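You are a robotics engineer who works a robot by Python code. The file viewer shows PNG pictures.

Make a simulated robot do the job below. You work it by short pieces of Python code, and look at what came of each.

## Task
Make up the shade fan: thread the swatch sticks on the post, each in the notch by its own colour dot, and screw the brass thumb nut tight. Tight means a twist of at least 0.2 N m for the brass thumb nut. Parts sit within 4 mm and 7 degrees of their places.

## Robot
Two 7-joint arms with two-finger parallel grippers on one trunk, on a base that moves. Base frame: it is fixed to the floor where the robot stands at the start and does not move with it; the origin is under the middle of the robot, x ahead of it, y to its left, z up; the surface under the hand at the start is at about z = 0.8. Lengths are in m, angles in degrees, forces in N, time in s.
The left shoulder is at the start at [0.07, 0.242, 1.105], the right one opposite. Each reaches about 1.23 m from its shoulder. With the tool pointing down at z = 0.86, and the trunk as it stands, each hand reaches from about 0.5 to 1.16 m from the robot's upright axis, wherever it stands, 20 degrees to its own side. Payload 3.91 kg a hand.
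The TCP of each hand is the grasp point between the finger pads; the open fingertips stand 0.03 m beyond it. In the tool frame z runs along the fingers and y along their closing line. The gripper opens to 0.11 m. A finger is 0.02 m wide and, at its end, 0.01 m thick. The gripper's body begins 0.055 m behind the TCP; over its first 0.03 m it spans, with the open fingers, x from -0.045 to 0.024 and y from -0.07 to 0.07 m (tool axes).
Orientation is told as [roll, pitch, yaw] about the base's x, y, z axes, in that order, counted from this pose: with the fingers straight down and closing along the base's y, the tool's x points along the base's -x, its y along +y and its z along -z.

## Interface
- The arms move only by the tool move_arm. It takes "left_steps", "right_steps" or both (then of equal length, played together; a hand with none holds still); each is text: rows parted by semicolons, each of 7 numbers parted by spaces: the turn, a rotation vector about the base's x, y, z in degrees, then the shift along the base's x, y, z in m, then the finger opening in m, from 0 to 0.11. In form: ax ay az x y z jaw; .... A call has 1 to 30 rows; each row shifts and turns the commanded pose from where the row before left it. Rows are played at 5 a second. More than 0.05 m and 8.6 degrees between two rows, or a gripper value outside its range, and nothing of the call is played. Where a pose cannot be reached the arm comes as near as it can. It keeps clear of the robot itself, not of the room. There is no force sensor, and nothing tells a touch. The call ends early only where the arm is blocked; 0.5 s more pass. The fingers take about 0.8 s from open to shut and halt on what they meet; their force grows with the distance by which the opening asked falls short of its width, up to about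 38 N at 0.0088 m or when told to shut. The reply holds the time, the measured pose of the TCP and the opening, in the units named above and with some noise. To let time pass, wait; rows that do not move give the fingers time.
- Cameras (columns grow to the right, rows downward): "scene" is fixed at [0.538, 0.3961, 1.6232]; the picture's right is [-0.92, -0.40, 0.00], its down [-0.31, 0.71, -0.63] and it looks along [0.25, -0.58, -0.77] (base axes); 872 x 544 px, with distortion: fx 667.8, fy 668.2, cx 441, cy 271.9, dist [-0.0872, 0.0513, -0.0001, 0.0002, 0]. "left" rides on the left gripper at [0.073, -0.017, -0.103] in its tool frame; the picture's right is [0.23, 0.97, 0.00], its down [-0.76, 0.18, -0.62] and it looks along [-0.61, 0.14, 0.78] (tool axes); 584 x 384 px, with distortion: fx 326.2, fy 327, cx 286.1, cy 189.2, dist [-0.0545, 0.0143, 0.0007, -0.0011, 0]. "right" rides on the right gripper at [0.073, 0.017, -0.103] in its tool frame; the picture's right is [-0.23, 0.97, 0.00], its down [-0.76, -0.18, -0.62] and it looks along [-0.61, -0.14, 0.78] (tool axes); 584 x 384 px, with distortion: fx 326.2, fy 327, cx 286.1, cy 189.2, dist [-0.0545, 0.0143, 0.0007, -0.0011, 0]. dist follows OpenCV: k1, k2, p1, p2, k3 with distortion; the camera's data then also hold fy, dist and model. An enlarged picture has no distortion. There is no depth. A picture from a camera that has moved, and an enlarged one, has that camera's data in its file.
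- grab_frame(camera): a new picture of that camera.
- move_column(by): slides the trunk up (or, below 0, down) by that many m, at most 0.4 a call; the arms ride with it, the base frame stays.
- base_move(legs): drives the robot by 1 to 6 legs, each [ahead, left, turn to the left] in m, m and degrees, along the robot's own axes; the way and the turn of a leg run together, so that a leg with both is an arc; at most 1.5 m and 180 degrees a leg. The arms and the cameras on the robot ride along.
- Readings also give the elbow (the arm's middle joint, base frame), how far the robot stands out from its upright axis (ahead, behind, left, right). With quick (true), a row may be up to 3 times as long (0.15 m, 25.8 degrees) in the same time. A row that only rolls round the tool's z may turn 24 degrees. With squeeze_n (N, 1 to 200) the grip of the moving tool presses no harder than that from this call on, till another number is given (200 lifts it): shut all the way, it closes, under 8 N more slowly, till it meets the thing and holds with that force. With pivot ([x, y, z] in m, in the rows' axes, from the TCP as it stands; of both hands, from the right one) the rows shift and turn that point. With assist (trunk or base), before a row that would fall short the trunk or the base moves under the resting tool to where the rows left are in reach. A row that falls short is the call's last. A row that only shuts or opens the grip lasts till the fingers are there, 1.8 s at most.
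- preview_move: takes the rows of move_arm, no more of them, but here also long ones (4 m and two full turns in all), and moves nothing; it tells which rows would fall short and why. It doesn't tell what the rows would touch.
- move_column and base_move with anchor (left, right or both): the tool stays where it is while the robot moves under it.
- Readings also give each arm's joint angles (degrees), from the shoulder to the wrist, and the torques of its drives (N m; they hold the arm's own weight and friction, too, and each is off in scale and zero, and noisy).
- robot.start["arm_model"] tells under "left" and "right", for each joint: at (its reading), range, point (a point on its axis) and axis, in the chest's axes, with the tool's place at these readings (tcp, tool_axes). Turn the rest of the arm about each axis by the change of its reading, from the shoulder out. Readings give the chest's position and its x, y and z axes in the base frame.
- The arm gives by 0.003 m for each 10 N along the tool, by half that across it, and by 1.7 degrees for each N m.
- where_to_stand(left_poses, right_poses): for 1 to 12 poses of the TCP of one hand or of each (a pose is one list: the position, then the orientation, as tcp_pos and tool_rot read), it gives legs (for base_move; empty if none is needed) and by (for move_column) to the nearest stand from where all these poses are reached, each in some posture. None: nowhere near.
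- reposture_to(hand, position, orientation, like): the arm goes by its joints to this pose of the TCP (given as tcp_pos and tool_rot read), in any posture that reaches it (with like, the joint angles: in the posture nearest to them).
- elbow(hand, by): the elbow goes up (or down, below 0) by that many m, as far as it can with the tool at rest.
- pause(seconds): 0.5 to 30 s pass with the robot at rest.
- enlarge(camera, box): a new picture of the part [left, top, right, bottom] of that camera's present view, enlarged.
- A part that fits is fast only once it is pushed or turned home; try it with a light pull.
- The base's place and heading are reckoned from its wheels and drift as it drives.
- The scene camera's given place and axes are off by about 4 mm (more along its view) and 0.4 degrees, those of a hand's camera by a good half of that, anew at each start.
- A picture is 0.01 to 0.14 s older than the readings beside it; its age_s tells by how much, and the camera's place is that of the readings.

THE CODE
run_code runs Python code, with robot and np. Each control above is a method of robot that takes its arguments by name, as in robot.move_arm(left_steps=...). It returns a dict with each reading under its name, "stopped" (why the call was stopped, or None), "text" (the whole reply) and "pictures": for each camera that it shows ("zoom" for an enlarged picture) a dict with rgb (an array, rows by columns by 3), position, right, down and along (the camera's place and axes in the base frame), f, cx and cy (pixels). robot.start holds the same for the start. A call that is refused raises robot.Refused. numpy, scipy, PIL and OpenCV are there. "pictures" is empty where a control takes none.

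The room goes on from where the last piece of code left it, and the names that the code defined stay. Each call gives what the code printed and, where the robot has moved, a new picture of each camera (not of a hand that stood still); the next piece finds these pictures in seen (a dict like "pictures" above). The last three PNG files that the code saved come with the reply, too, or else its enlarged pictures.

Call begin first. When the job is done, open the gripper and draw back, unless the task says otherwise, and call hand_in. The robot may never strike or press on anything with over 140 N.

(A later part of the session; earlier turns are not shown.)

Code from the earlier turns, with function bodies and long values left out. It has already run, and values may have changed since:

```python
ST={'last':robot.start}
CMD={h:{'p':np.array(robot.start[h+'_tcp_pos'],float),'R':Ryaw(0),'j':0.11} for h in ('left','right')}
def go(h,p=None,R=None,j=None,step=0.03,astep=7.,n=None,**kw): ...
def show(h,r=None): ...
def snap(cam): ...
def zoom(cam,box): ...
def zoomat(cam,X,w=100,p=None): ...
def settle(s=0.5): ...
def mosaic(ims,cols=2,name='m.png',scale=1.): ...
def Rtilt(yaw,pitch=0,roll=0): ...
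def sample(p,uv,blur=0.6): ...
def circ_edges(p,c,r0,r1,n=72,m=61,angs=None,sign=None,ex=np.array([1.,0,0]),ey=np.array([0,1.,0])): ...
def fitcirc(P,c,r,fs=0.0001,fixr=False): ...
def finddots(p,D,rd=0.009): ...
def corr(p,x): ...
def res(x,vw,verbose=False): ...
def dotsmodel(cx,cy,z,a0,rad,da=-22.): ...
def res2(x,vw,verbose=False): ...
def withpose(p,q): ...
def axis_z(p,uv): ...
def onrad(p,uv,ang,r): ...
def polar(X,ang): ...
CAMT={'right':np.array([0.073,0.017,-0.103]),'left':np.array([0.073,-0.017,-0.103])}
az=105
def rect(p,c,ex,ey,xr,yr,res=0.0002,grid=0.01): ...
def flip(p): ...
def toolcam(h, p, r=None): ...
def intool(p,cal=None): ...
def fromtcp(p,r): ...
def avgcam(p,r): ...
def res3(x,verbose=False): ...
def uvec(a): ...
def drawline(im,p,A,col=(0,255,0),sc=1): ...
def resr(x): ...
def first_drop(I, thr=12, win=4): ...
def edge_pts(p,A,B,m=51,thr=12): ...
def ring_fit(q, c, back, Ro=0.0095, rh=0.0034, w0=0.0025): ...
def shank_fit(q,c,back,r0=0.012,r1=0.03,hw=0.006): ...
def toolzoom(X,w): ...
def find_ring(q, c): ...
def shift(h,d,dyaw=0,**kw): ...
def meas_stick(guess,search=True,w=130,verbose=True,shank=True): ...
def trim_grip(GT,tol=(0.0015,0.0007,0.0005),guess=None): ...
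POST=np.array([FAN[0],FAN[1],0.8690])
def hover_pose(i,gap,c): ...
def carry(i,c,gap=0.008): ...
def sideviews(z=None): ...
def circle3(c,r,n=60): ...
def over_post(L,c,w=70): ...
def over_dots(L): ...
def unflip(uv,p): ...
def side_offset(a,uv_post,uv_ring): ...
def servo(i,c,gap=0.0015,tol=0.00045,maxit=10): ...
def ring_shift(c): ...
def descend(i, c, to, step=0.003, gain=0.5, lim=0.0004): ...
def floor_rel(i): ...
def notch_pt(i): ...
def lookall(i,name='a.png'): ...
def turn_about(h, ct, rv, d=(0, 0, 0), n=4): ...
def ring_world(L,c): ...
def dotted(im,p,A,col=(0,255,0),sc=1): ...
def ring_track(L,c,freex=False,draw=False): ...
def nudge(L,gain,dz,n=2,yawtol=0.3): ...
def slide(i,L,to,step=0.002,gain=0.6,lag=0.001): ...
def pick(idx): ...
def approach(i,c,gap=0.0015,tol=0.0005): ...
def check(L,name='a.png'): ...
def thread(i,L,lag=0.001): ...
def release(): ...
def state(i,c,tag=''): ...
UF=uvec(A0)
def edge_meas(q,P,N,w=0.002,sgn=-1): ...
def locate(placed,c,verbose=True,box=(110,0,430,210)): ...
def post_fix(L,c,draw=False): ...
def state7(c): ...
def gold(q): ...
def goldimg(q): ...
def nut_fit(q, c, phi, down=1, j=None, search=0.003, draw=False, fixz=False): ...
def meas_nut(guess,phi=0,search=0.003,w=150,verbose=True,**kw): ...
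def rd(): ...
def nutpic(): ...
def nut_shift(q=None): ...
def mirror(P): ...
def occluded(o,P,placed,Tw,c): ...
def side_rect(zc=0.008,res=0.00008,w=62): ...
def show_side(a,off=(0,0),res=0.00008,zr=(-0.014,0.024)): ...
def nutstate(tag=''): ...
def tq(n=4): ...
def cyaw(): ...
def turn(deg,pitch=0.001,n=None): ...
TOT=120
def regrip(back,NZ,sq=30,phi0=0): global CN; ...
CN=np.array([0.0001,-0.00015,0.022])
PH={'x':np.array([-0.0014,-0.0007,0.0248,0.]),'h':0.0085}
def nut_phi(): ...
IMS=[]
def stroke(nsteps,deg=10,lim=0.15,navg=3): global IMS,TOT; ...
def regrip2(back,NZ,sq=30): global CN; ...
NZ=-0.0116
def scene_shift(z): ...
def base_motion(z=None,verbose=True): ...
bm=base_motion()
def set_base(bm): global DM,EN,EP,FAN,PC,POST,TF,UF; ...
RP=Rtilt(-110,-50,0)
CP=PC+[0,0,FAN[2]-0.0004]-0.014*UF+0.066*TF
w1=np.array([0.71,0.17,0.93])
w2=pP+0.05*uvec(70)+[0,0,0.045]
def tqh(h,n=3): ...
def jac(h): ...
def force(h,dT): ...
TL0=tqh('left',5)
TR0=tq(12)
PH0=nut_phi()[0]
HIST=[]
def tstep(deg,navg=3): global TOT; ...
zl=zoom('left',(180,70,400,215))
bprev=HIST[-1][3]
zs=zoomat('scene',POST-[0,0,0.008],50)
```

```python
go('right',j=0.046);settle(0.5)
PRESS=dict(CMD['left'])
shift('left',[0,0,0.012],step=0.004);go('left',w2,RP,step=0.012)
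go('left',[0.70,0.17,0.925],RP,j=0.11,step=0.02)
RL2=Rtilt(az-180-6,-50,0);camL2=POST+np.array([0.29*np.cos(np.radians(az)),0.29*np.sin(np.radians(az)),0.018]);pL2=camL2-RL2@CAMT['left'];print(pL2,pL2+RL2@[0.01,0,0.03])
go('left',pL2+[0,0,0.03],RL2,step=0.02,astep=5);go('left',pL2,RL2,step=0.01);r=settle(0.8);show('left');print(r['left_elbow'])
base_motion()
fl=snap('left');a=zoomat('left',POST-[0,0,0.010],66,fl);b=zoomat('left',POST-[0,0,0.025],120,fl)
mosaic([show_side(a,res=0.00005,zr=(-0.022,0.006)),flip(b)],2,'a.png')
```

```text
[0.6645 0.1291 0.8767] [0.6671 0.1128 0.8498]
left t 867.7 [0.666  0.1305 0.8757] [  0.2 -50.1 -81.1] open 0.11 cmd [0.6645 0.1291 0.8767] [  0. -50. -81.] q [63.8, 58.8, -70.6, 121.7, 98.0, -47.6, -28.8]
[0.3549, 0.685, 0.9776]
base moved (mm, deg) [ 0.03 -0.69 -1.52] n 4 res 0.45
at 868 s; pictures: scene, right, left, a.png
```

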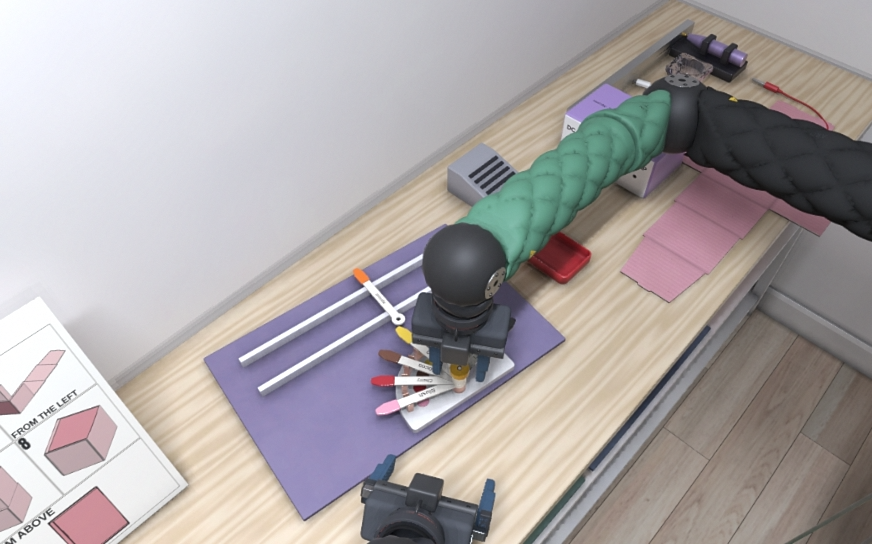

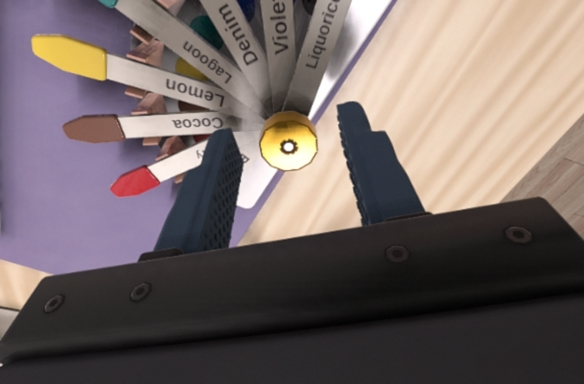

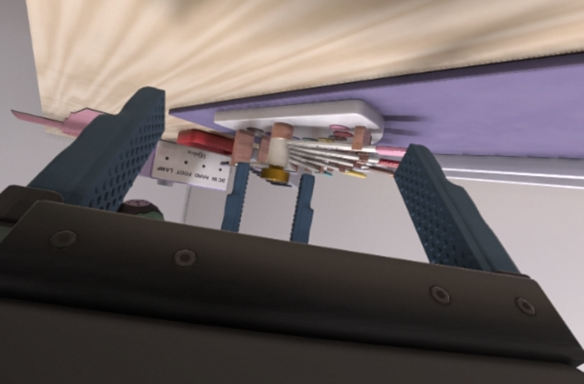

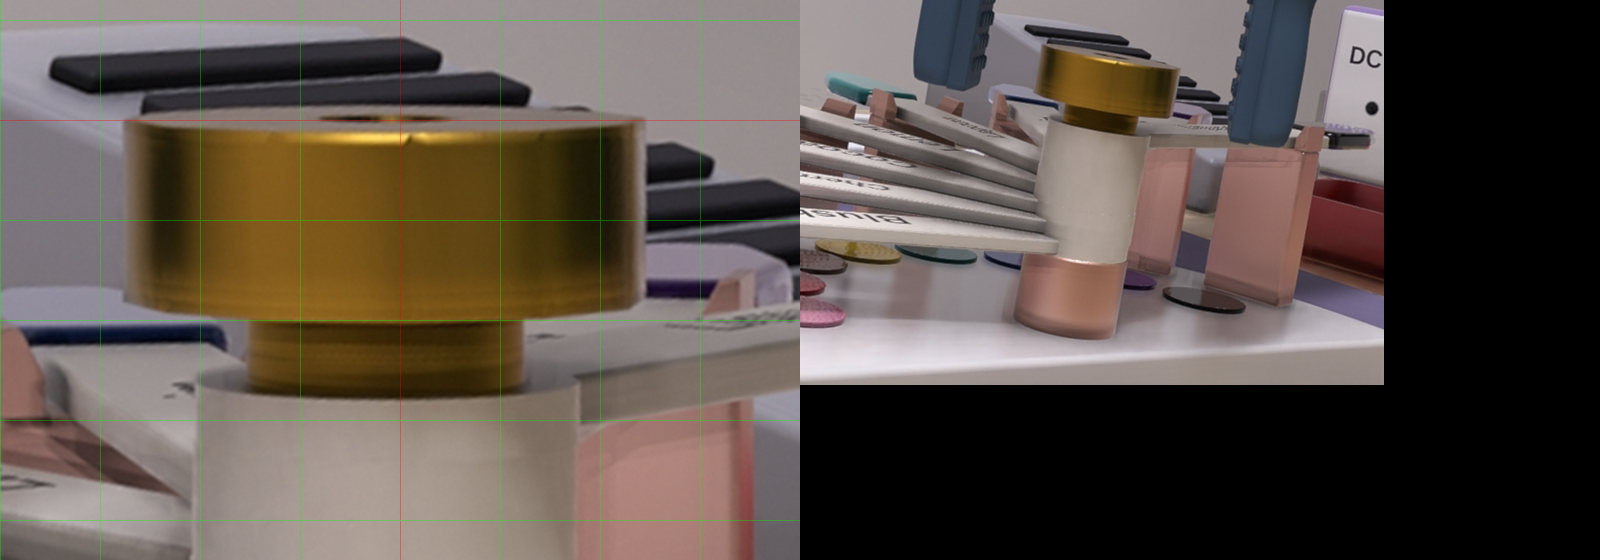

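```python
bm=np.array([0.0002,-0.0006,-1.65]);set_base(bm)
turn_about('right',CN,[0,0,150],n=19);turn_about('right',CN,[0,0,150],n=19)
go('left',pL2+[0,0.02,0.05],RL2,j=0.0,step=0.015);go('left',w1,RP,step=0.015,astep=4);go('left',w2,RP,step=0.012)
pp=PRESS['p']+[0,0,0.0042]
go('left',pp+0.012*uvec(70)-0.003*UF+[0,0,0.022],RP,step=0.008);go('left',pp+[0,0,0.005],RP,step=0.005);settle(0.5);show('left');print(ST['last']['left_elbow'])
TL0=tqh('left',5);z0=ST['last']['left_tcp_pos'][2]-CMD['left']['p'][2]
for k in range(10):
    shift('left',[0,0,-0.0015],n=2);T_=tqh('left',2);F=force('left',T_-TL0);r=ST['last']
    print('cmd z %.4f'%CMD['left']['p'][2],r['left_tcp_pos'],'F on plate',F.round(1))
    if F[2]<-18: break
base_motion();show('right')
zs=zoomat('scene',CP,100);zl=zoom('left',(200,40,400,172));mosaic([zs,flip(zl)],2,'a.png')
```

```text
left t 885.4 [0.7324 0.0511 0.8499] [   0.1  -50.2 -110. ] open 0.0001 cmd [0.7318 0.0492 0.8514] [   0.  -50. -110.] q [65.1, 41.9, -69.9, 101.8, 114.4, -67.7, -60.7]
[0.4632, 0.5783, 0.9356]
cmd z 0.8499 [0.732, 0.0486, 0.8491] F on plate [ 0.1 -0.   0.5]
cmd z 0.8484 [0.7331, 0.0486, 0.8477] F on plate [ 0.8 -1.9  1.1]
cmd z 0.8469 [0.7328, 0.0485, 0.846] F on plate [ 1.  -0.5 -5. ]
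cmd z 0.8454 [0.7316, 0.0496, 0.8471] F on plate [ 0.7 -1.5 -8.8]
cmd z 0.8439 [0.7319, 0.0497, 0.847] F on plate [  1.   -0.6 -12.2]
cmd z 0.8424 [0.732, 0.0497, 0.8476] F on plate [ -0.1   0.8 -14.3]
cmd z 0.8409 [0.7318, 0.05, 0.8476] F on plate [ -0.6   0.8 -18.8]
base moved (mm, deg) [ 0.15 -0.62 -1.67] n 4 res 0.20
right t 899.4 [ 0.7019 -0.0294  0.8899] [ 0.2  0.2 42. ] open 0.0465 cmd [ 0.7039 -0.0306  0.8843] [ 0.   0.  42.5] q [84.7, 33.1, -85.5, 110.0, -94.0, 93.0, -145.4]
at 899 s; pictures: scene, right, left, a.png
```

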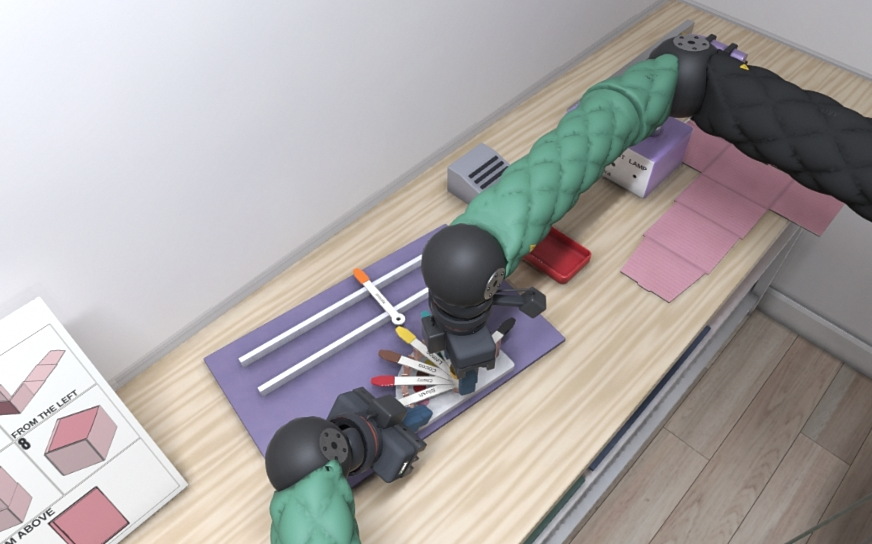

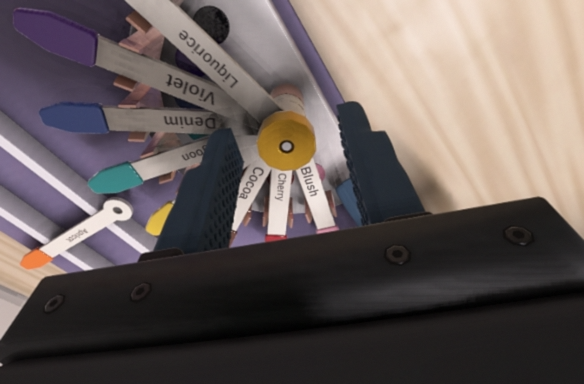

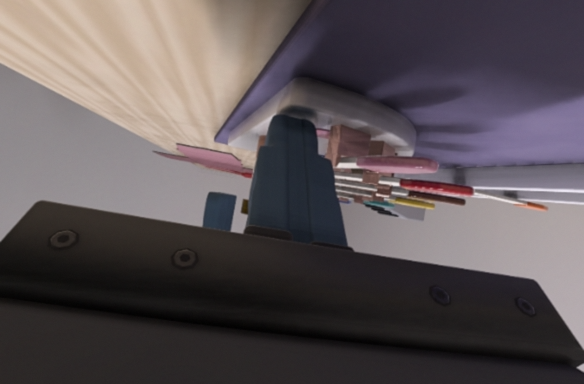

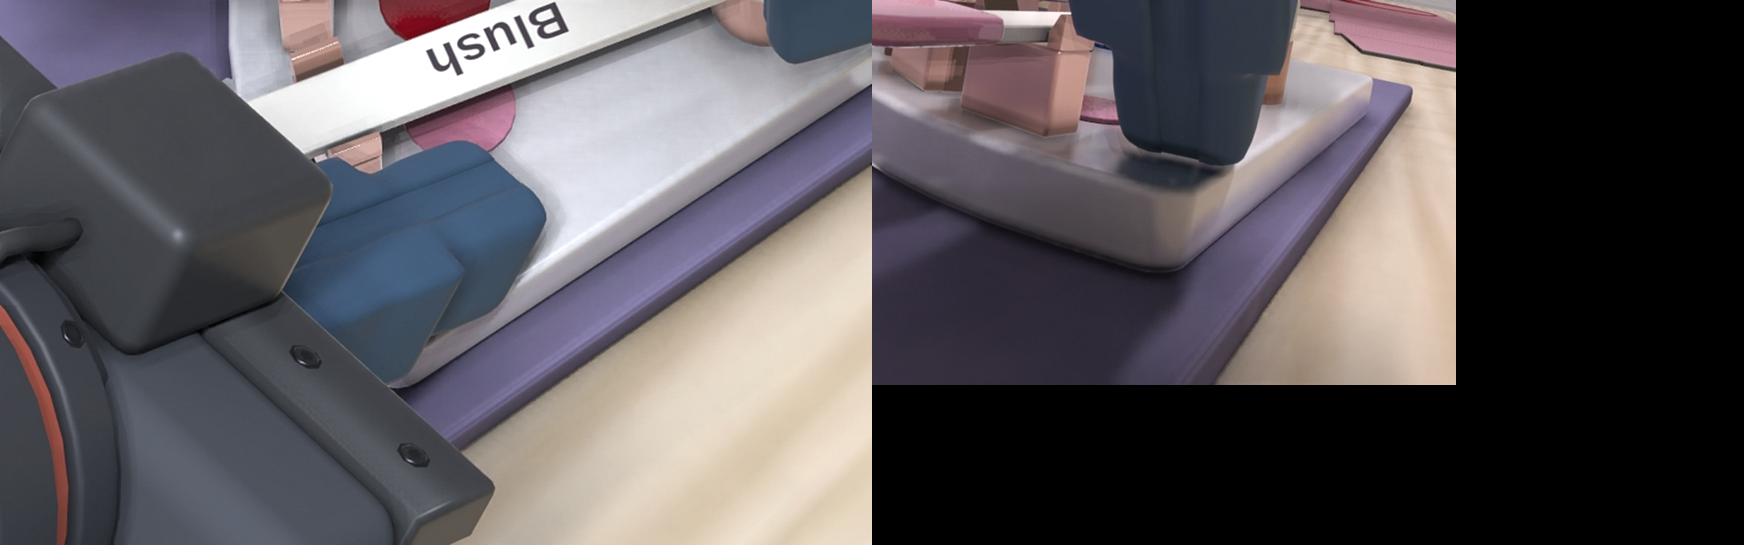

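```python
NZ=-0.0124
go('right',j=0.036);settle(0.5)
for it in range(8):
    L=nutstate();e=L['e']-[0,0,NZ]
    if np.hypot(*e[:2])<0.00045 and abs(e[2])<0.0008: break
    shift('right',-0.6*e,n=2);settle(0.5)
m=meas_nut(CN+[-0.001,0,0.002],phi=7,search=0.0015);TR0=tq(16);print('free',TR0)
go('right',j=0.0,squeeze_n=30);settle(0.7);L=nutstate('gripped');show('right')
shift('right',[0,0,-0.001],n=1)
PH['x']=np.array([-0.0014,-0.0007,0.0248,0.]);nut_phi();PH0=nut_phi()[0];print('phi',PH0)
bprev=base_motion()
for k in range(16):
    t7,ph,b=tstep(6 if k else 0,navg=4)
    if abs(t7)>0.15 or abs(ph-PH0)>4 or (b is not None and abs(b[2]-bprev[2])>1.0): break
mosaic([IMS[-2],IMS[-1]],2,'a.png')
```

```text
nut bottom-post [ -0.64   0.79 -14.58] side view: right 0.41 away -0.93 rpy [-0.1  -0.16 41.98] [ 0  0  0  0  0  0  4 51 16] read-vis [-0.6  0.3  0.4]
 nut bottom-post [  0.09  -0.75 -13.31] side view: right 0.12 away 0.75 rpy [-0.14 -0.12 41.96] [ 0  0  0  0  0  0  5 47 34] read-vis [-1.4  0.7  0.6]
 nut bottom-post [ -0.42   0.4  -12.64] side view: right 0.30 away -0.50 rpy [-0.11 -0.14 42.02] [ 0  0  0  0  0  0  5 49 30] read-vis [-1.  -0.3 -1.5]
 nut bottom-post [ -0.06  -0.39 -11.42] side view: right 0.16 away 0.36 rpy [-0.09 -0.12 41.93] [ 0  0  0  0  0  0  4 47 38] read-vis [ 0.4  0.3 -0.3]
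 nut bottom-post [ -0.26  -0.17 -12.32] side view: right 0.30 away 0.09 rpy [-0.09 -0.15 41.97] [ 0  0  0  0  0  0  5 50 34] read-vis [-1.8  0.6  0.7]
nut(tool,mm) [-1.77 -0.46 24.76] phi 7.09 h 8.51 81 84
free [58.6756 -1.1794 20.9725  2.3212  0.3319 -0.0406 -0.8237]
gripped nut bottom-post [ -0.26  -0.09 -11.47] side view: right 0.27 away 0.02 rpy [-0.08 -0.06 41.99] [ 0  0  0  0  0  0  4 49 32] read-vis [-1.   0.8  0.9]
right t 914.9 [ 0.7014 -0.0293  0.8931] [-0.1  0.  42. ] open 0.0245 cmd [ 0.7045 -0.0307  0.8857] [ 0.   0.  42.5] q [84.9, 33.1, -85.4, 110.2, -94.0, 93.0, -145.3]
phi 7.098914044346497
base moved (mm, deg) [ 0.17 -0.55 -1.68] n 4 res 0.22
total 1180 cmd 42.5 yaw 42.0 tau7 -0.02 Fr [ 0.   0.7 -3.3] Fl [ -1.    0.6 -18.3] open 0.0245 phi 7.1 base [ 0.16 -0.54 -1.68]
total 1186 cmd 36.5 yaw 36.2 tau7 +0.04 Fr [ 3.5  2.7 -5.7] Fl [ -1.1   0.4 -17.7] open 0.0245 phi 6.9 base [ 0.25 -0.61 -1.57]
total 1192 cmd 30.5 yaw 30.5 tau7 +0.07 Fr [ 2.9  2.5 -5.2] Fl [ -1.6   0.2 -16.9] open 0.0245 phi 6.9 base [ 0.26 -0.49 -1.58]
total 1198 cmd 24.5 yaw 24.1 tau7 +0.00 Fr [ 1.1 -1.2 -5.4] Fl [ -1.9   1.9 -17.2] open 0.0245 phi 7.0 base [ 0.27 -0.53 -1.57]
total 1204 cmd 18.5 yaw 18.0 tau7 +0.07 Fr [ 1.  -0.7 -6.1] Fl [ -0.2   1.1 -17.7] open 0.0245 phi 7.6 base [ 0.32 -0.54 -1.56]
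total 1210 cmd 12.5 yaw 12.4 tau7 +0.04 Fr [-0.2  1.3 -7.4] Fl [ -2.1   0.1 -18.2] open 0.0245 phi 7.8 base [ 0.31 -0.53 -1.55]
total 1216 cmd 6.5 yaw 6.1 tau7 -0.00 Fr [-0.1 -1.1 -4.6] Fl [ -0.8   1.1 -18. ] open 0.0245 phi 7.9 base [ 0.3  -0.56 -1.54]
total 1222 cmd 0.5 yaw 0.0 tau7 +0.04 Fr [ 0.1 -1.7 -3.9] Fl [ -1.    1.1 -17.1] open 0.0245 phi 7.2 base [ 0.25 -0.52 -1.6 ]
total 1228 cmd -5.5 yaw -5.9 tau7 +0.09 Fr [ 0.5 -1.9 -3.8] Fl [  0.6   1.1 -18.2] open 0.0244 phi 8.2 base [ 0.25 -0.61 -1.56]
total 1234 cmd -11.5 yaw -11.8 tau7 +0.07 Fr [ 0.8 -4.1 -4. ] Fl [ -0.7   1.1 -17.8] open 0.0244 phi 7.7 base [ 0.27 -0.75 -1.54]
total 1240 cmd -17.5 yaw -18.0 tau7 +0.04 Fr [ 0.  -1.6 -3.8] Fl [ -1.2   1.7 -18.4] open 0.0244 phi 8.2 base [ 0.29 -0.85 -1.57]
total 1246 cmd -23.5 yaw -23.7 tau7 -0.01 Fr [ 0.4 -1.9 -6. ] Fl [ -0.8   0.5 -18. ] open 0.0244 phi 8.3 base [ 0.22 -0.57 -1.7 ]
total 1252 cmd -29.5 yaw -30.0 tau7 -0.01 Fr [-0.4  0.2 -5.8] Fl [  0.4   1.5 -17.3] open 0.0244 phi 8.5 base [ 0.23 -0.6  -1.69]
total 1258 cmd -35.5 yaw -35.9 tau7 +0.04 Fr [ 0.3  0.  -3.4] Fl [ -1.1   2.3 -18. ] open 0.0244 phi 7.6 base [ 0.34 -0.84 -1.54]
total 1264 cmd -41.5 yaw -41.7 tau7 +0.07 Fr [-0.   0.9 -3. ] Fl [ -1.2  -0.2 -17.7] open 0.0244 phi 7.6 base [ 0.33 -0.82 -1.55]
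total 1270 cmd -47.5 yaw -48.0 tau7 +0.01 Fr [ 3.   1.8 -2.7] Fl [  0.   -0.5 -17.7] open 0.0244 phi 7.7 base [ 0.41 -0.63 -1.56]
at 957 s; pictures: scene, right, a.png
```

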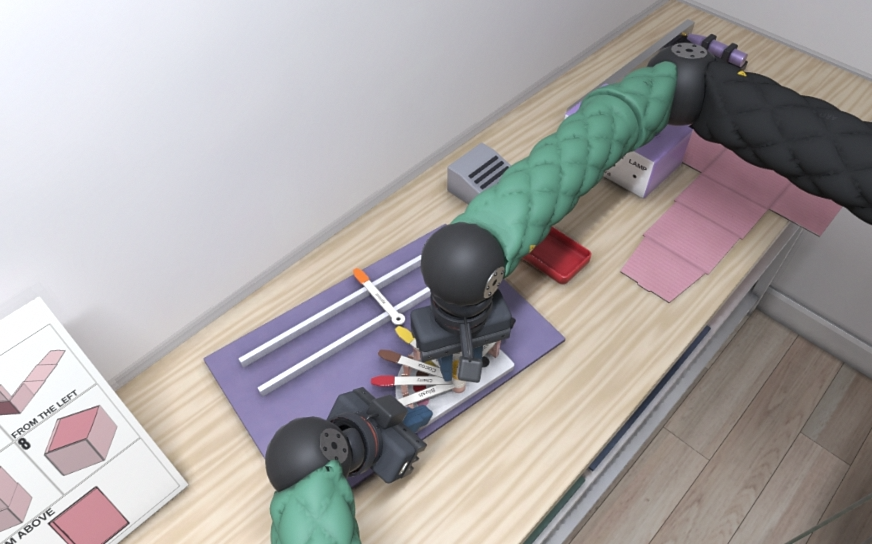

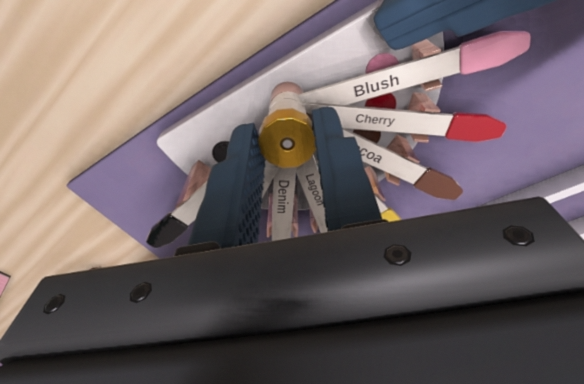

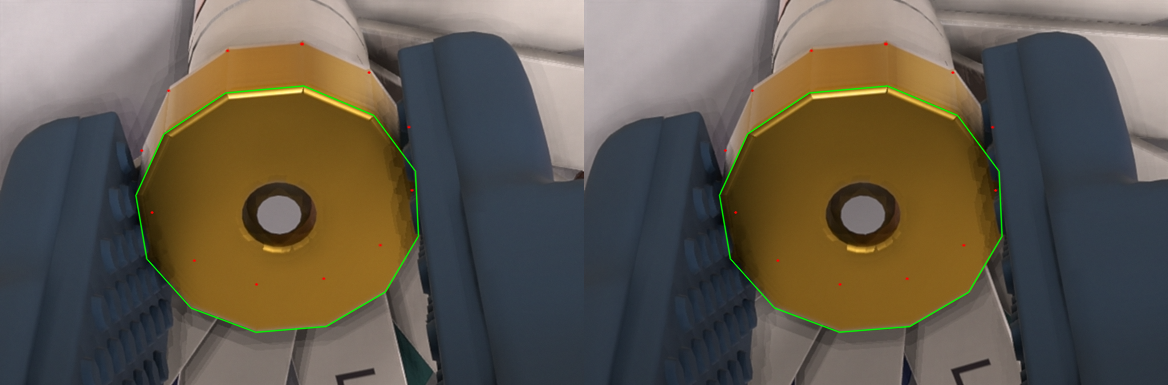

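```python
PH0=7.6;bprev=HIST[-1][3]
for k in range(20):
    t7,ph,b=tstep(6,navg=3)
    if abs(t7)>0.16 or abs(ph-PH0)>3 or (b is not None and abs(b[2]-bprev[2])>1.0): break
mosaic([IMS[-2],IMS[-1]],2,'a.png')
```

```text
total 1276 cmd -53.5 yaw -54.0 tau7 +0.06 Fr [ 0.2  0.5 -3.7] Fl [ -0.7   1.6 -17.3] open 0.0244 phi 7.1 base [ 0.43 -0.59 -1.58]
total 1282 cmd -59.5 yaw -60.1 tau7 +0.05 Fr [-0.5  0.3 -4.1] Fl [ -0.9   0.3 -17.8] open 0.0244 phi 6.9 base [ 0.53 -0.64 -1.59]
total 1288 cmd -65.5 yaw -65.9 tau7 -0.02 Fr [-0.3  0.1 -5.1] Fl [ -2.1   1.6 -17. ] open 0.0244 phi 7.9 base [ 0.35 -0.56 -1.6 ]
total 1294 cmd -71.5 yaw -71.9 tau7 +0.14 Fr [-0.1  1.1 -7.1] Fl [ -1.4   1.3 -17.7] open 0.0244 phi 7.8 base [ 0.35 -0.53 -1.61]
total 1300 cmd -77.5 yaw -77.8 tau7 +0.03 Fr [-0.5  0.6 -4.2] Fl [ -0.9   0.9 -17.6] open 0.0244 phi 7.7 base [ 0.34 -0.59 -1.58]
total 1306 cmd -83.5 yaw -83.9 tau7 -0.00 Fr [-0.7  0.5 -6.8] Fl [  0.   -0.7 -17.5] open 0.0244 phi 7.8 base [ 0.31 -0.47 -1.64]
total 1312 cmd -89.5 yaw -89.9 tau7 +0.12 Fr [-0.5  0.2 -7.1] Fl [ -0.5   0.6 -18. ] open 0.0244 phi 7.5 base [ 0.32 -0.46 -1.63]
total 1318 cmd -95.5 yaw -95.7 tau7 +0.06 Fr [-0.8  0.3 -6.4] Fl [ -0.3   0.2 -18.1] open 0.0244 phi 7.7 base None
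total 1324 cmd -101.5 yaw -101.7 tau7 +0.00 Fr [-1.  -0.  -2.7] Fl [ -1.4   1.6 -17.6] open 0.0244 phi 7.5 base None
total 1330 cmd -107.5 yaw -107.8 tau7 +0.07 Fr [-1.  -0.1 -3.1] Fl [ -1.9   1.2 -17.3] open 0.0244 phi 8.0 base [ 0.28 -0.44 -1.61]
total 1336 cmd -113.5 yaw -113.7 tau7 +0.05 Fr [-1.3  0.2 -5.8] Fl [  0.1   0.3 -18.3] open 0.0244 phi 7.5 base [ 0.11 -0.24 -1.76]
total 1342 cmd -119.5 yaw -119.6 tau7 +0.07 Fr [-0.2 -2.5 -6.7] Fl [ -1.1   0.9 -18.5] open 0.0244 phi 8.0 base [ 0.14 -0.53 -1.71]
total 1348 cmd -125.5 yaw -125.7 tau7 -0.00 Fr [-0.4 -2.  -6.8] Fl [ -0.1   0.6 -18.1] open 0.0244 phi 7.5 base [ 0.09 -0.43 -1.78]
total 1354 cmd -131.5 yaw -131.9 tau7 +0.06 Fr [-0.4  0.  -7.7] Fl [ -0.5   0.2 -17.5] open 0.0244 phi 8.3 base [ 0.29 -0.61 -1.65]
total 1360 cmd -137.5 yaw -137.8 tau7 +0.00 Fr [-0.3  0.3 -6.9] Fl [ -1.6   0.2 -18.1] open 0.0244 phi 8.0 base [ 0.41 -0.67 -1.65]
total 1366 cmd -143.5 yaw -143.8 tau7 +0.06 Fr [-0.1  0.3 -6.4] Fl [ -0.6   0.4 -18.5] open 0.0244 phi 8.1 base [ 0.33 -0.58 -1.62]
total 1372 cmd -149.5 yaw -150.0 tau7 +0.05 Fr [-0.5  0.1 -5.5] Fl [ -1.4   0.1 -18.3] open 0.0244 phi 7.9 base [ 0.34 -0.57 -1.63]
total 1378 cmd -155.5 yaw -155.9 tau7 +0.02 Fr [-0.7  0.1 -7.4] Fl [ -0.7   0.5 -18.1] open 0.0244 phi 8.1 base [ 0.32 -0.56 -1.62]
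total 1384 cmd -161.5 yaw -161.9 tau7 +0.05 Fr [-1.5 -0.2 -2.9] Fl [ -0.7   1.3 -17.7] open 0.0244 phi 7.4 base [ 0.34 -0.52 -1.63]
total 1390 cmd -167.5 yaw -167.6 tau7 -0.04 Fr [ 3.1  1.3 -5.6] Fl [ -1.   -0.  -17.8] open 0.0244 phi 8.2 base [ 0.46 -0.62 -1.57]
at 998 s; pictures: scene, right, a.png
```

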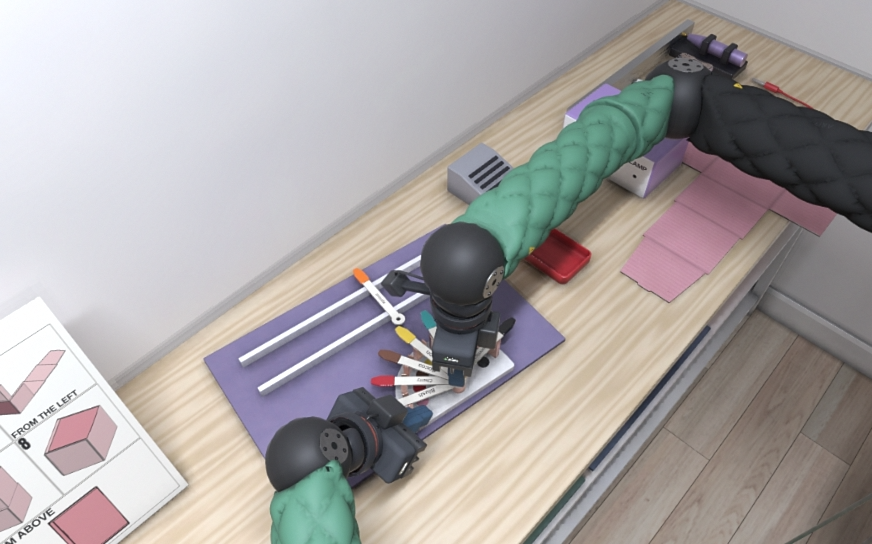

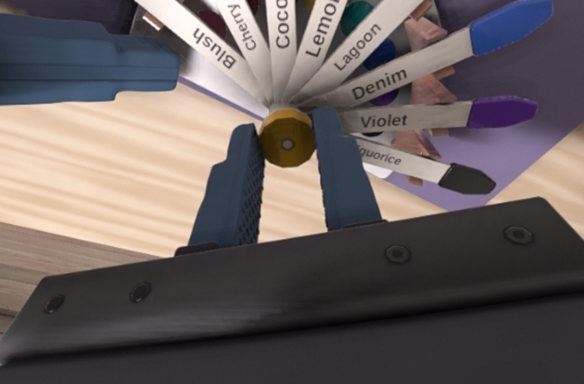

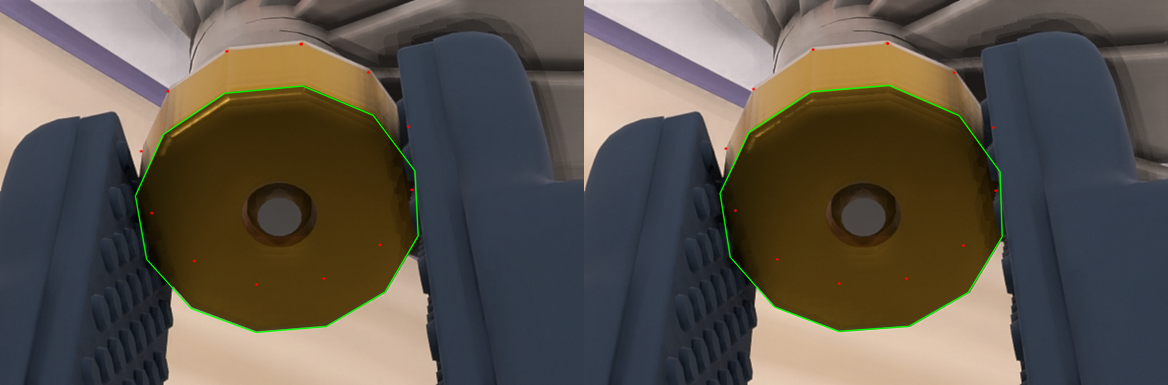

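```python
PH0=7.9;bprev=HIST[-1][3]
for k in range(15):
    t7,ph,b=tstep(6,navg=3)
    if abs(t7)>0.16 or abs(ph-PH0)>3 or (b is not None and abs(b[2]-bprev[2])>1.0): break
zs=zoomat('scene',POST-[0,0,0.008],50)
mosaic([IMS[-1],zs],2,'a.png')
```

```text
total 1396 cmd -173.5 yaw -173.9 tau7 +0.05 Fr [-0.5 -0.7 -5.8] Fl [ -1.5   0.9 -18.1] open 0.0244 phi 7.0 base [ 0.44 -0.63 -1.57]
total 1402 cmd -179.5 yaw -180.0 tau7 +0.11 Fr [-0.3 -0.6 -3.5] Fl [ -0.2   0.8 -17.7] open 0.0244 phi 7.5 base [ 0.44 -0.63 -1.58]
total 1408 cmd 174.5 yaw 174.4 tau7 +0.03 Fr [ 0.1 -2.5 -4.8] Fl [ -0.9   0.5 -18.7] open 0.0244 phi 7.3 base [ 0.45 -0.66 -1.58]
total 1414 cmd 168.5 yaw 168.0 tau7 +0.12 Fr [-0.9 -0.9 -4.7] Fl [  0.2   0.7 -18.6] open 0.0244 phi 7.4 base [ 0.44 -0.66 -1.58]
total 1420 cmd 162.5 yaw 162.1 tau7 +0.10 Fr [-1.  -0.6 -3.9] Fl [ -0.6   0.2 -17.7] open 0.0244 phi 8.0 base [ 0.46 -0.63 -1.59]
total 1426 cmd 156.5 yaw 156.3 tau7 +0.08 Fr [-1. -0. -4.] Fl [ -1.5   1.3 -17.8] open 0.0244 phi 7.4 base [ 0.38 -0.4  -1.64]
total 1432 cmd 150.5 yaw 150.3 tau7 +0.10 Fr [-1.3 -0.2 -4. ] Fl [ -0.5  -0.3 -17.3] open 0.0244 phi 8.0 base [ 0.38 -0.38 -1.65]
total 1438 cmd 144.5 yaw 144.4 tau7 +0.07 Fr [-1.4 -0.5 -3.7] Fl [ -1.3  -0.6 -18.4] open 0.0244 phi 8.0 base [ 0.37 -0.37 -1.65]
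total 1444 cmd 138.5 yaw 138.2 tau7 +0.10 Fr [-1.8 -0.8 -3.9] Fl [ -1.4  -0.1 -17.8] open 0.0244 phi 7.5 base [ 0.36 -0.44 -1.69]
total 1450 cmd 132.5 yaw 132.3 tau7 +0.15 Fr [-4.2 -4.3 -3.4] Fl [ -1.4   1.6 -17.5] open 0.0244 phi 6.9 base [ 0.27 -0.51 -1.66]
total 1456 cmd 126.5 yaw 125.9 tau7 +0.12 Fr [-2.3 -1.  -3.8] Fl [ -0.2   1.6 -17.6] open 0.0244 phi 8.0 base [ 0.24 -0.51 -1.66]
total 1462 cmd 120.5 yaw 120.3 tau7 +0.09 Fr [-1.7 -0.8 -3.8] Fl [ -1.8   1.7 -17.5] open 0.0244 phi 7.4 base [ 0.24 -0.47 -1.66]
total 1468 cmd 114.5 yaw 114.1 tau7 +0.11 Fr [-2.3  0.2 -0.1] Fl [ -0.8   0.8 -17.3] open 0.0244 phi 7.4 base [ 0.25 -0.44 -1.67]
total 1474 cmd 108.5 yaw 108.2 tau7 +0.08 Fr [ 0.1 -2.6 -0.9] Fl [ -0.    1.6 -18.2] open 0.0244 phi 7.2 base [ 0.26 -0.45 -1.68]
total 1480 cmd 102.5 yaw 102.1 tau7 +0.14 Fr [-1.8 -0.2 -3.5] Fl [ -1.1   1.2 -18.4] open 0.0244 phi 7.1 base [ 0.14 -0.33 -1.77]
at 1028 s; pictures: scene, right, a.png
```

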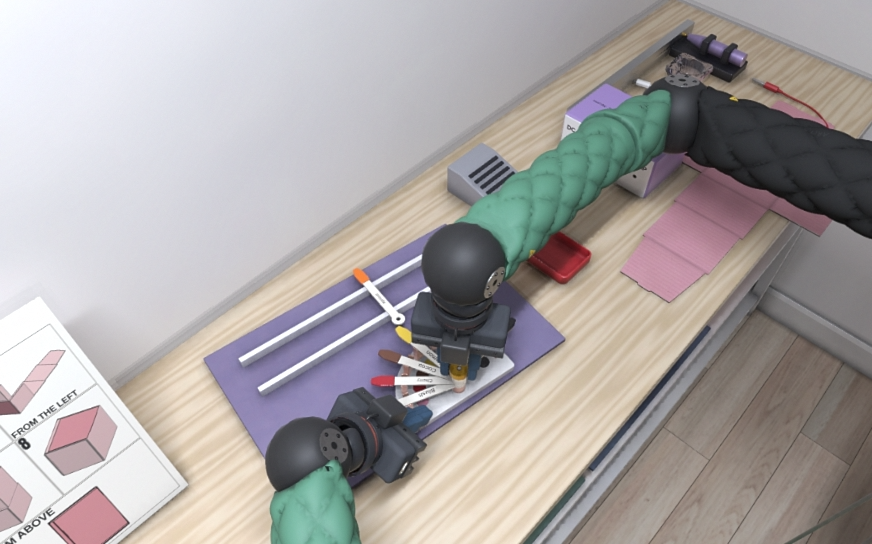

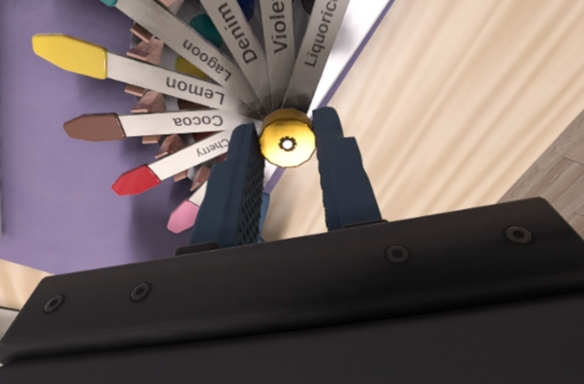

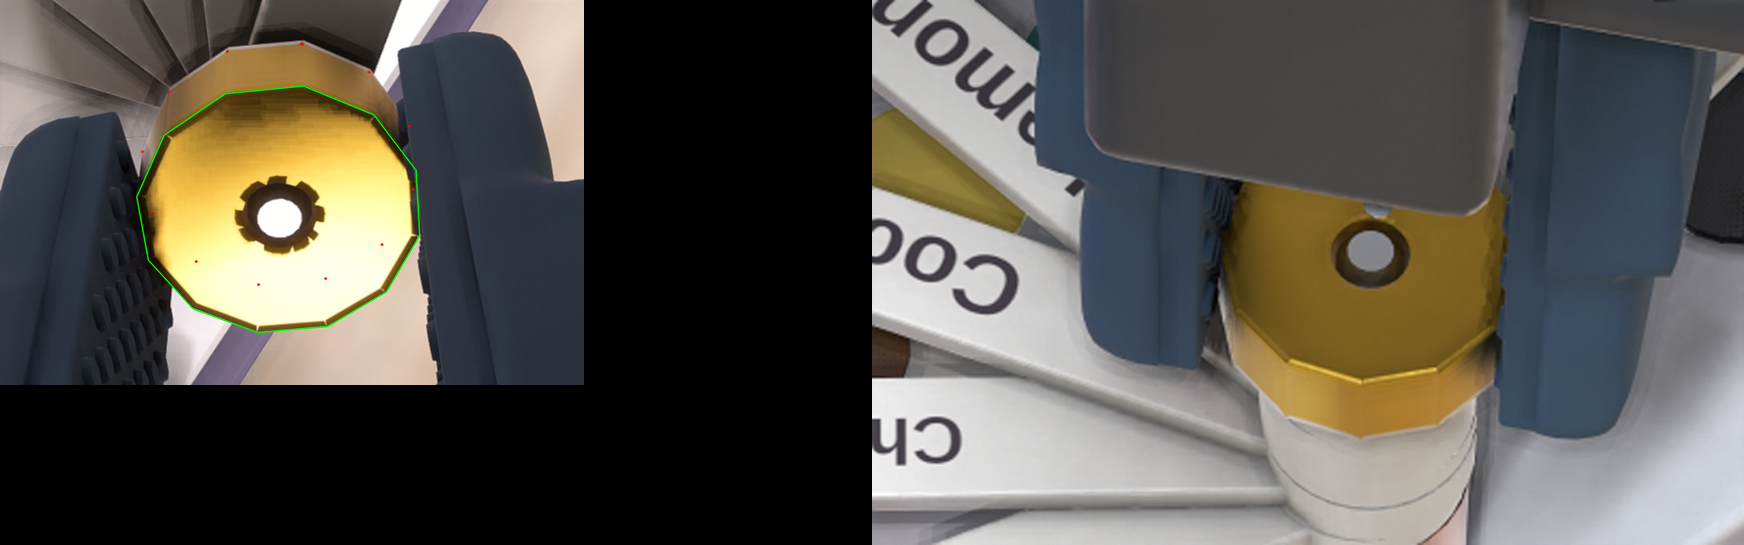

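```python
print('held',(tq(10)-TR0)[6])
go('right',j=0.036);settle(0.5)
turn_about('right',CN,[0,0,156],n=20);turn_about('right',CN,[0,0,156],n=20);Tm=tq(12)
Tz=[]
for k in range(2): turn_about('right',CN,[0,0,-6],n=1);Tz.append(tq(10))
print('zero after ccw %.3f, after cw'%Tm[6],[round(t[6],3) for t in Tz])
NZ=-0.0132
for it in range(8):
    L=nutstate();e=L['e']-[0,0,NZ]
    if np.hypot(*e[:2])<0.00045 and abs(e[2])<0.0008: break
    shift('right',-0.6*e,n=2);settle(0.5)
m=meas_nut(CN+[-0.001,0,0.002],phi=7,search=0.0015);TR0=tq(8);TR0[6]=np.mean([t[6] for t in Tz]);print('free',TR0)
go('right',j=0.0,squeeze_n=34);settle(0.7);L=nutstate('gripped');show('right')
shift('right',[0,0,-0.001],n=1)
PH['x']=np.array([-0.0014,-0.0007,0.0248,0.]);nut_phi();PH0=nut_phi()[0];print('phi',PH0)
bprev=base_motion()
for k in range(14):
    t7,ph,b=tstep(8 if k else 0,navg=6)
    if abs(t7)>0.27 or abs(ph-PH0)>4 or (b is not None and abs(b[2]-bprev[2])>1.0): break
mosaic([IMS[-2],IMS[-1]],2,'a.png')
```

```text
held 0.04974999999999996
zero after ccw -0.857, after cw [np.float64(-0.81), np.float64(-0.832)]
 nut bottom-post [ -0.9   -0.12 -13.31] side view: right 0.90 away -0.12 rpy [-0.09  0.05 42.26] [ 0  0  0  0  0  0  5 52 37] read-vis [-0.8  0.7 -0.4]
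 nut bottom-post [ -0.56  -0.82 -12.58] side view: right 0.76 away 0.64 rpy [-0.11  0.11 42.26] [ 0  0  0  0  0  0  3 50 37] read-vis [-0.8 -0.   0.8]
 nut bottom-post [ -0.21   0.71 -13.87] side view: right 0.01 away -0.74 rpy [-0.12  0.05 42.28] [ 0  0  0  0  0  0  4 50 35] read-vis [-0.7  0.3 -0.5]
 nut bottom-post [  0.12  -0.02 -12.74] side view: right -0.11 away 0.06 rpy [-0.13  0.07 42.25] [ 0  0  0  0  0  0  4 49 37] read-vis [-0.5  0.4 -0.1]
nut(tool,mm) [-1.54 -0.39 24.8 ] phi 8.02 h 8.59 81 84
free [58.9587 -0.9825 20.8412  2.5213  0.3488 -0.1013 -0.821 ]
gripped nut bottom-post [  0.11   0.14 -12.91] side view: right -0.15 away -0.10 rpy [-0.13  0.17 42.24] [ 0  0  0  0  0  0  3 50 37] read-vis [-0.6  0.4 -0.1]
right t 1069.2 [ 0.7023 -0.0294  0.8907] [-0.1  0.2 42.3] open 0.0244 cmd [ 0.7055 -0.0305  0.884 ] [ 0.   0.  42.5] q [84.5, 33.0, -85.7, 109.9, -94.3, 92.9, -145.6]
phi 7.540454479440377
base moved (mm, deg) [ 0.28 -0.37 -1.7 ] n 4 res 0.64
total 1480 cmd 42.5 yaw 42.3 tau7 -0.02 Fr [ 0.6 -1.2 -3.4] Fl [ -0.7   0.8 -18. ] open 0.0244 phi 7.0 base [ 0.29 -0.4  -1.68]
total 1488 cmd 34.5 yaw 34.2 tau7 -0.03 Fr [ 4.9 -1.8 -2.6] Fl [ -1.2   1.  -17.5] open 0.024 phi 6.9 base [ 0.38 -0.44 -1.66]
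total 1496 cmd 26.5 yaw 26.4 tau7 +0.08 Fr [ 0.8 -0.6 -3.4] Fl [ -0.7  -0.1 -18. ] open 0.0234 phi -7.3 base [ 0.53 -0.66 -1.55]
at 1080 s; pictures: scene, right, a.png
```

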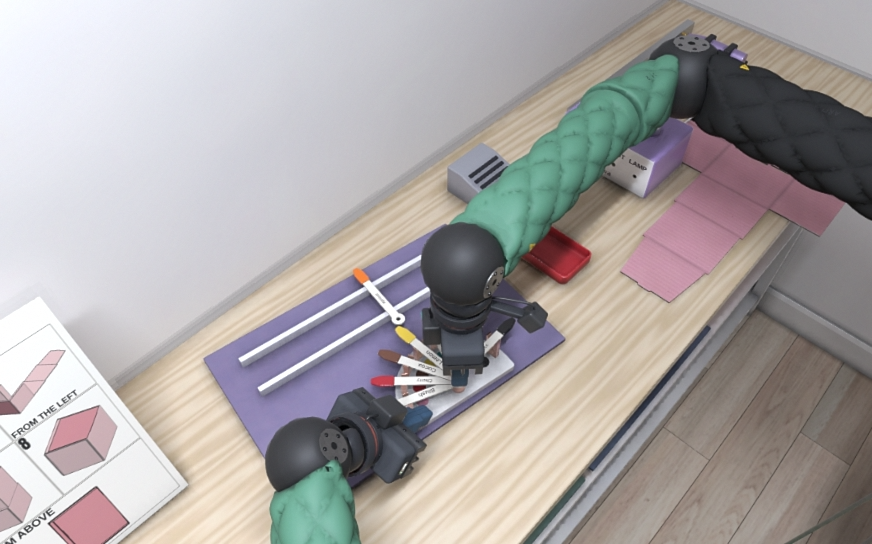

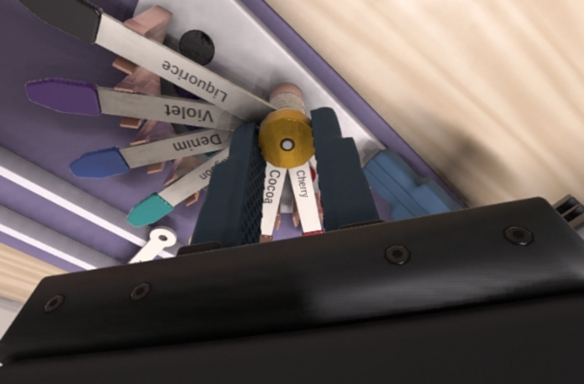

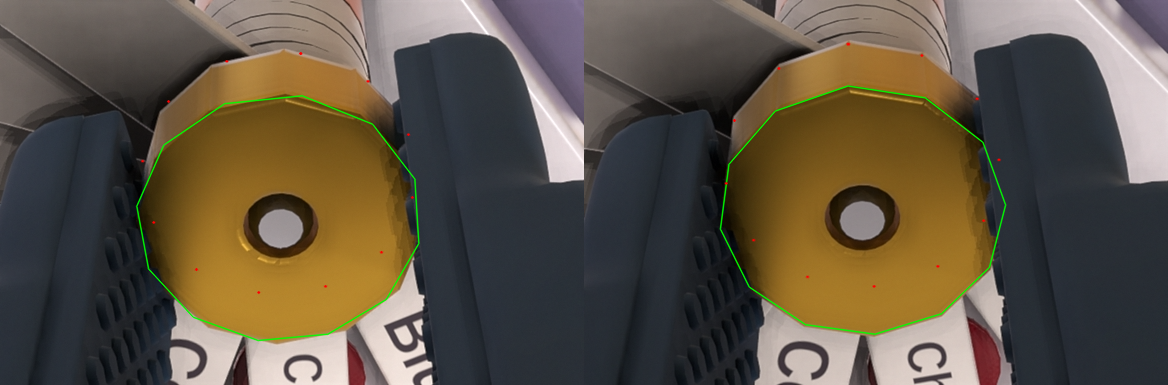

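```python
TOT-=15
def phi2():
    q=nutpic();ms=[]
    for p_ in (-10,-3,4,11):
        try: ms.append(nut_fit(q,np.array([-0.0014,-0.0006,0.0248]),p_,1,ST['last']['right_opening'],0.0015,fixz=True))
        except Exception: pass
    m=max(ms,key=lambda m:m['n']);return m['phi'],m['n'],m['I']
def tstep2(deg,n=6):
    global TOT
    r=turn(-deg);TOT+=deg;ts=[r['right_joint torques'][6]-TR0[6]];ys=[r['right_tool_rot'][2]];Tl=[];Tr=[]
    for k in range(n): r=settle(0.5);ts.append(r['right_joint torques'][6]-TR0[6]);Tl.append(r['left_joint torques']);Tr.append(r['right_joint torques'])
    ph,nn,I=phi2();IMS.append(I);b=base_motion(verbose=False)
    print('total',TOT,'cmd %.1f'%cyaw(),'yaw',ys[0],r['right_tool_rot'][2],'tau7',np.round(ts,2),'mean %.2f'%np.mean(ts),'Fr',force('right',np.mean(Tr,0)-TR0).round(1),'Fl',force('left',np.mean(Tl,0)-TL0).round(1),'open',r['right_opening'],'phi %.1f (%d)'%(ph,nn),'base',None if b is None else (b*[1e3,1e3,1]).round(2))
    HIST.append((TOT,np.mean(ts),ph,b));return np.mean(ts),ph,b
print(phi2()[:2])
for k in range(8):
    t7,ph,b=tstep2(5)
    if t7>0.3 or abs(ph+7.3)>4 or (b is not None and abs(b[2]-bprev[2])>1.0): break
mosaic([IMS[-2],IMS[-1]],2,'a.png')
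```

```text
(np.float64(-6.825618687872218), 47)
total 1486 cmd 21.5 yaw 21.8 21.5 tau7 [0.11 0.08 0.09 0.19 0.15 0.09 0.13] mean 0.12 Fr [ 0.6 -0.9 -3.3] Fl [ -2.1   1.1 -18.1] open 0.0234 phi -7.1 (48) base [ 0.56 -0.68 -1.56]
total 1491 cmd 16.5 yaw 16.7 16.3 tau7 [-0.02  0.24  0.11  0.07  0.15  0.06 -0.03] mean 0.08 Fr [ 0.8 -0.9 -3.7] Fl [ -1.4   1.1 -17.2] open 0.0233 phi -7.5 (48) base [ 0.58 -0.7  -1.56]
total 1496 cmd 11.5 yaw 11.5 11.2 tau7 [-0.02  0.13  0.08  0.05  0.1   0.09  0.09] mean 0.08 Fr [-0.7  0.4 -0.4] Fl [ -0.9   1.4 -17.5] open 0.0233 phi -7.6 (48) base [ 0.57 -0.67 -1.57]
total 1501 cmd 6.5 yaw 6.7 6.3 tau7 [-0.03  0.23  0.04  0.17  0.11  0.08  0.15] mean 0.11 Fr [-0.7  0.7 -0.4] Fl [ -2.    1.2 -17.5] open 0.0233 phi -7.6 (47) base [ 0.49 -0.62 -1.59]
total 1506 cmd 1.5 yaw 1.6 1.2 tau7 [-0.01  0.12  0.12  0.05  0.18  0.19  0.16] mean 0.12 Fr [-0.6  0.7 -0.9] Fl [ -0.2   0.2 -18. ] open 0.0233 phi -7.7 (48) base [ 0.38 -0.33 -1.76]
total 1511 cmd -3.5 yaw -3.4 -3.6 tau7 [0.07 0.15 0.25 0.16 0.09 0.   0.1 ] mean 0.12 Fr [-0.4  0.7  2.6] Fl [ -1.6  -0.1 -18.1] open 0.0233 phi -7.8 (48) base [ 0.36 -0.56 -1.65]
total 1516 cmd -8.5 yaw -8.3 -8.6 tau7 [0.21 0.17 0.14 0.16 0.19 0.13 0.06] mean 0.15 Fr [2.9 2.4 0.3] Fl [ -0.2   0.9 -17.6] open 0.0233 phi -8.0 (49) base [ 0.48 -0.39 -1.73]
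total 1521 cmd -13.5 yaw -13.5 -13.8 tau7 [ 0.14  0.22  0.    0.08 -0.06  0.09  0.08] mean 0.08 Fr [-0.8 -0.2 -0.7] Fl [ -1.    0.3 -18. ] open 0.0233 phi -8.3 (49) base [ 0.47 -0.38 -1.76]
at 1109 s; pictures: scene, right, a.png
```

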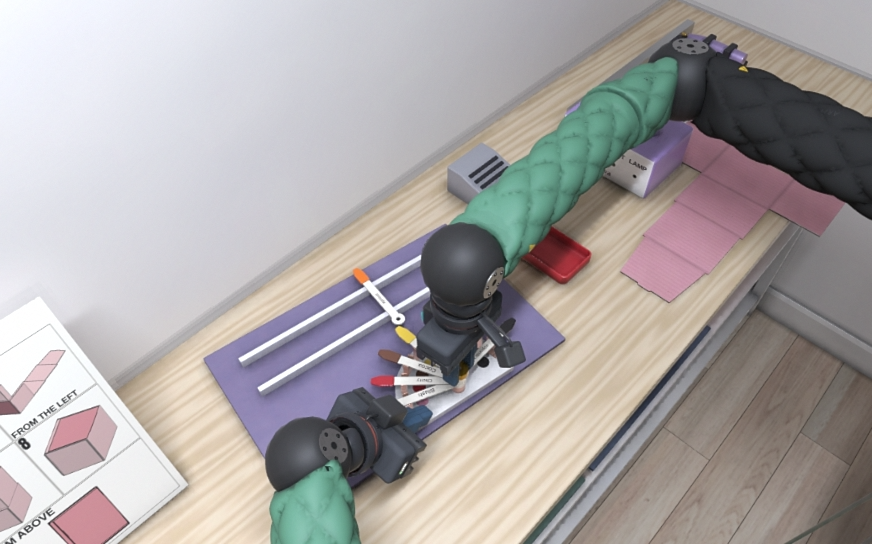

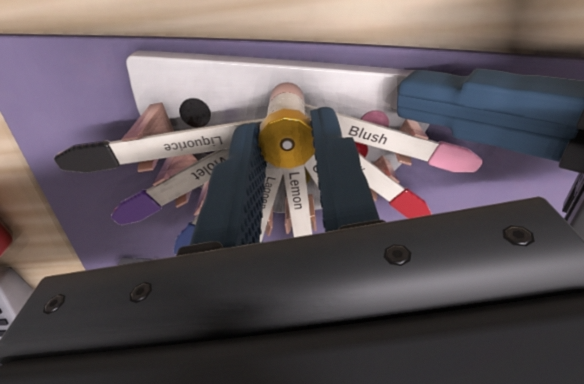

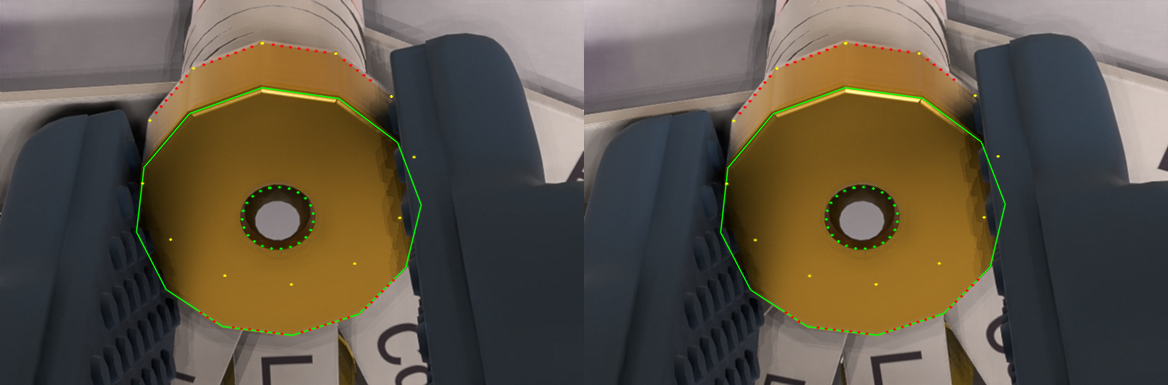

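```python
bprev=HIST[-1][3]
for k in range(14):
    t7,ph,b=tstep2(10,n=7)
    if t7>0.28 or abs(ph+7.3)>5 or (b is not None and abs(b[2]-bprev[2])>1.0): break
zs=zoom('scene',(360,295,530,435))
mosaic([IMS[-1],zs],2,'a.png')
```

```text
total 1531 cmd -23.5 yaw -23.1 -23.3 tau7 [0.34 0.39 0.4  0.29 0.31 0.42 0.4  0.35] mean 0.36 Fr [ 0.2  0.4 -0.7] Fl [ -1.7   0.9 -16.9] open 0.0242 phi 14.1 (53) base [ 0.46 -0.2  -1.82]
at 1114 s; pictures: scene, right, a.png
```

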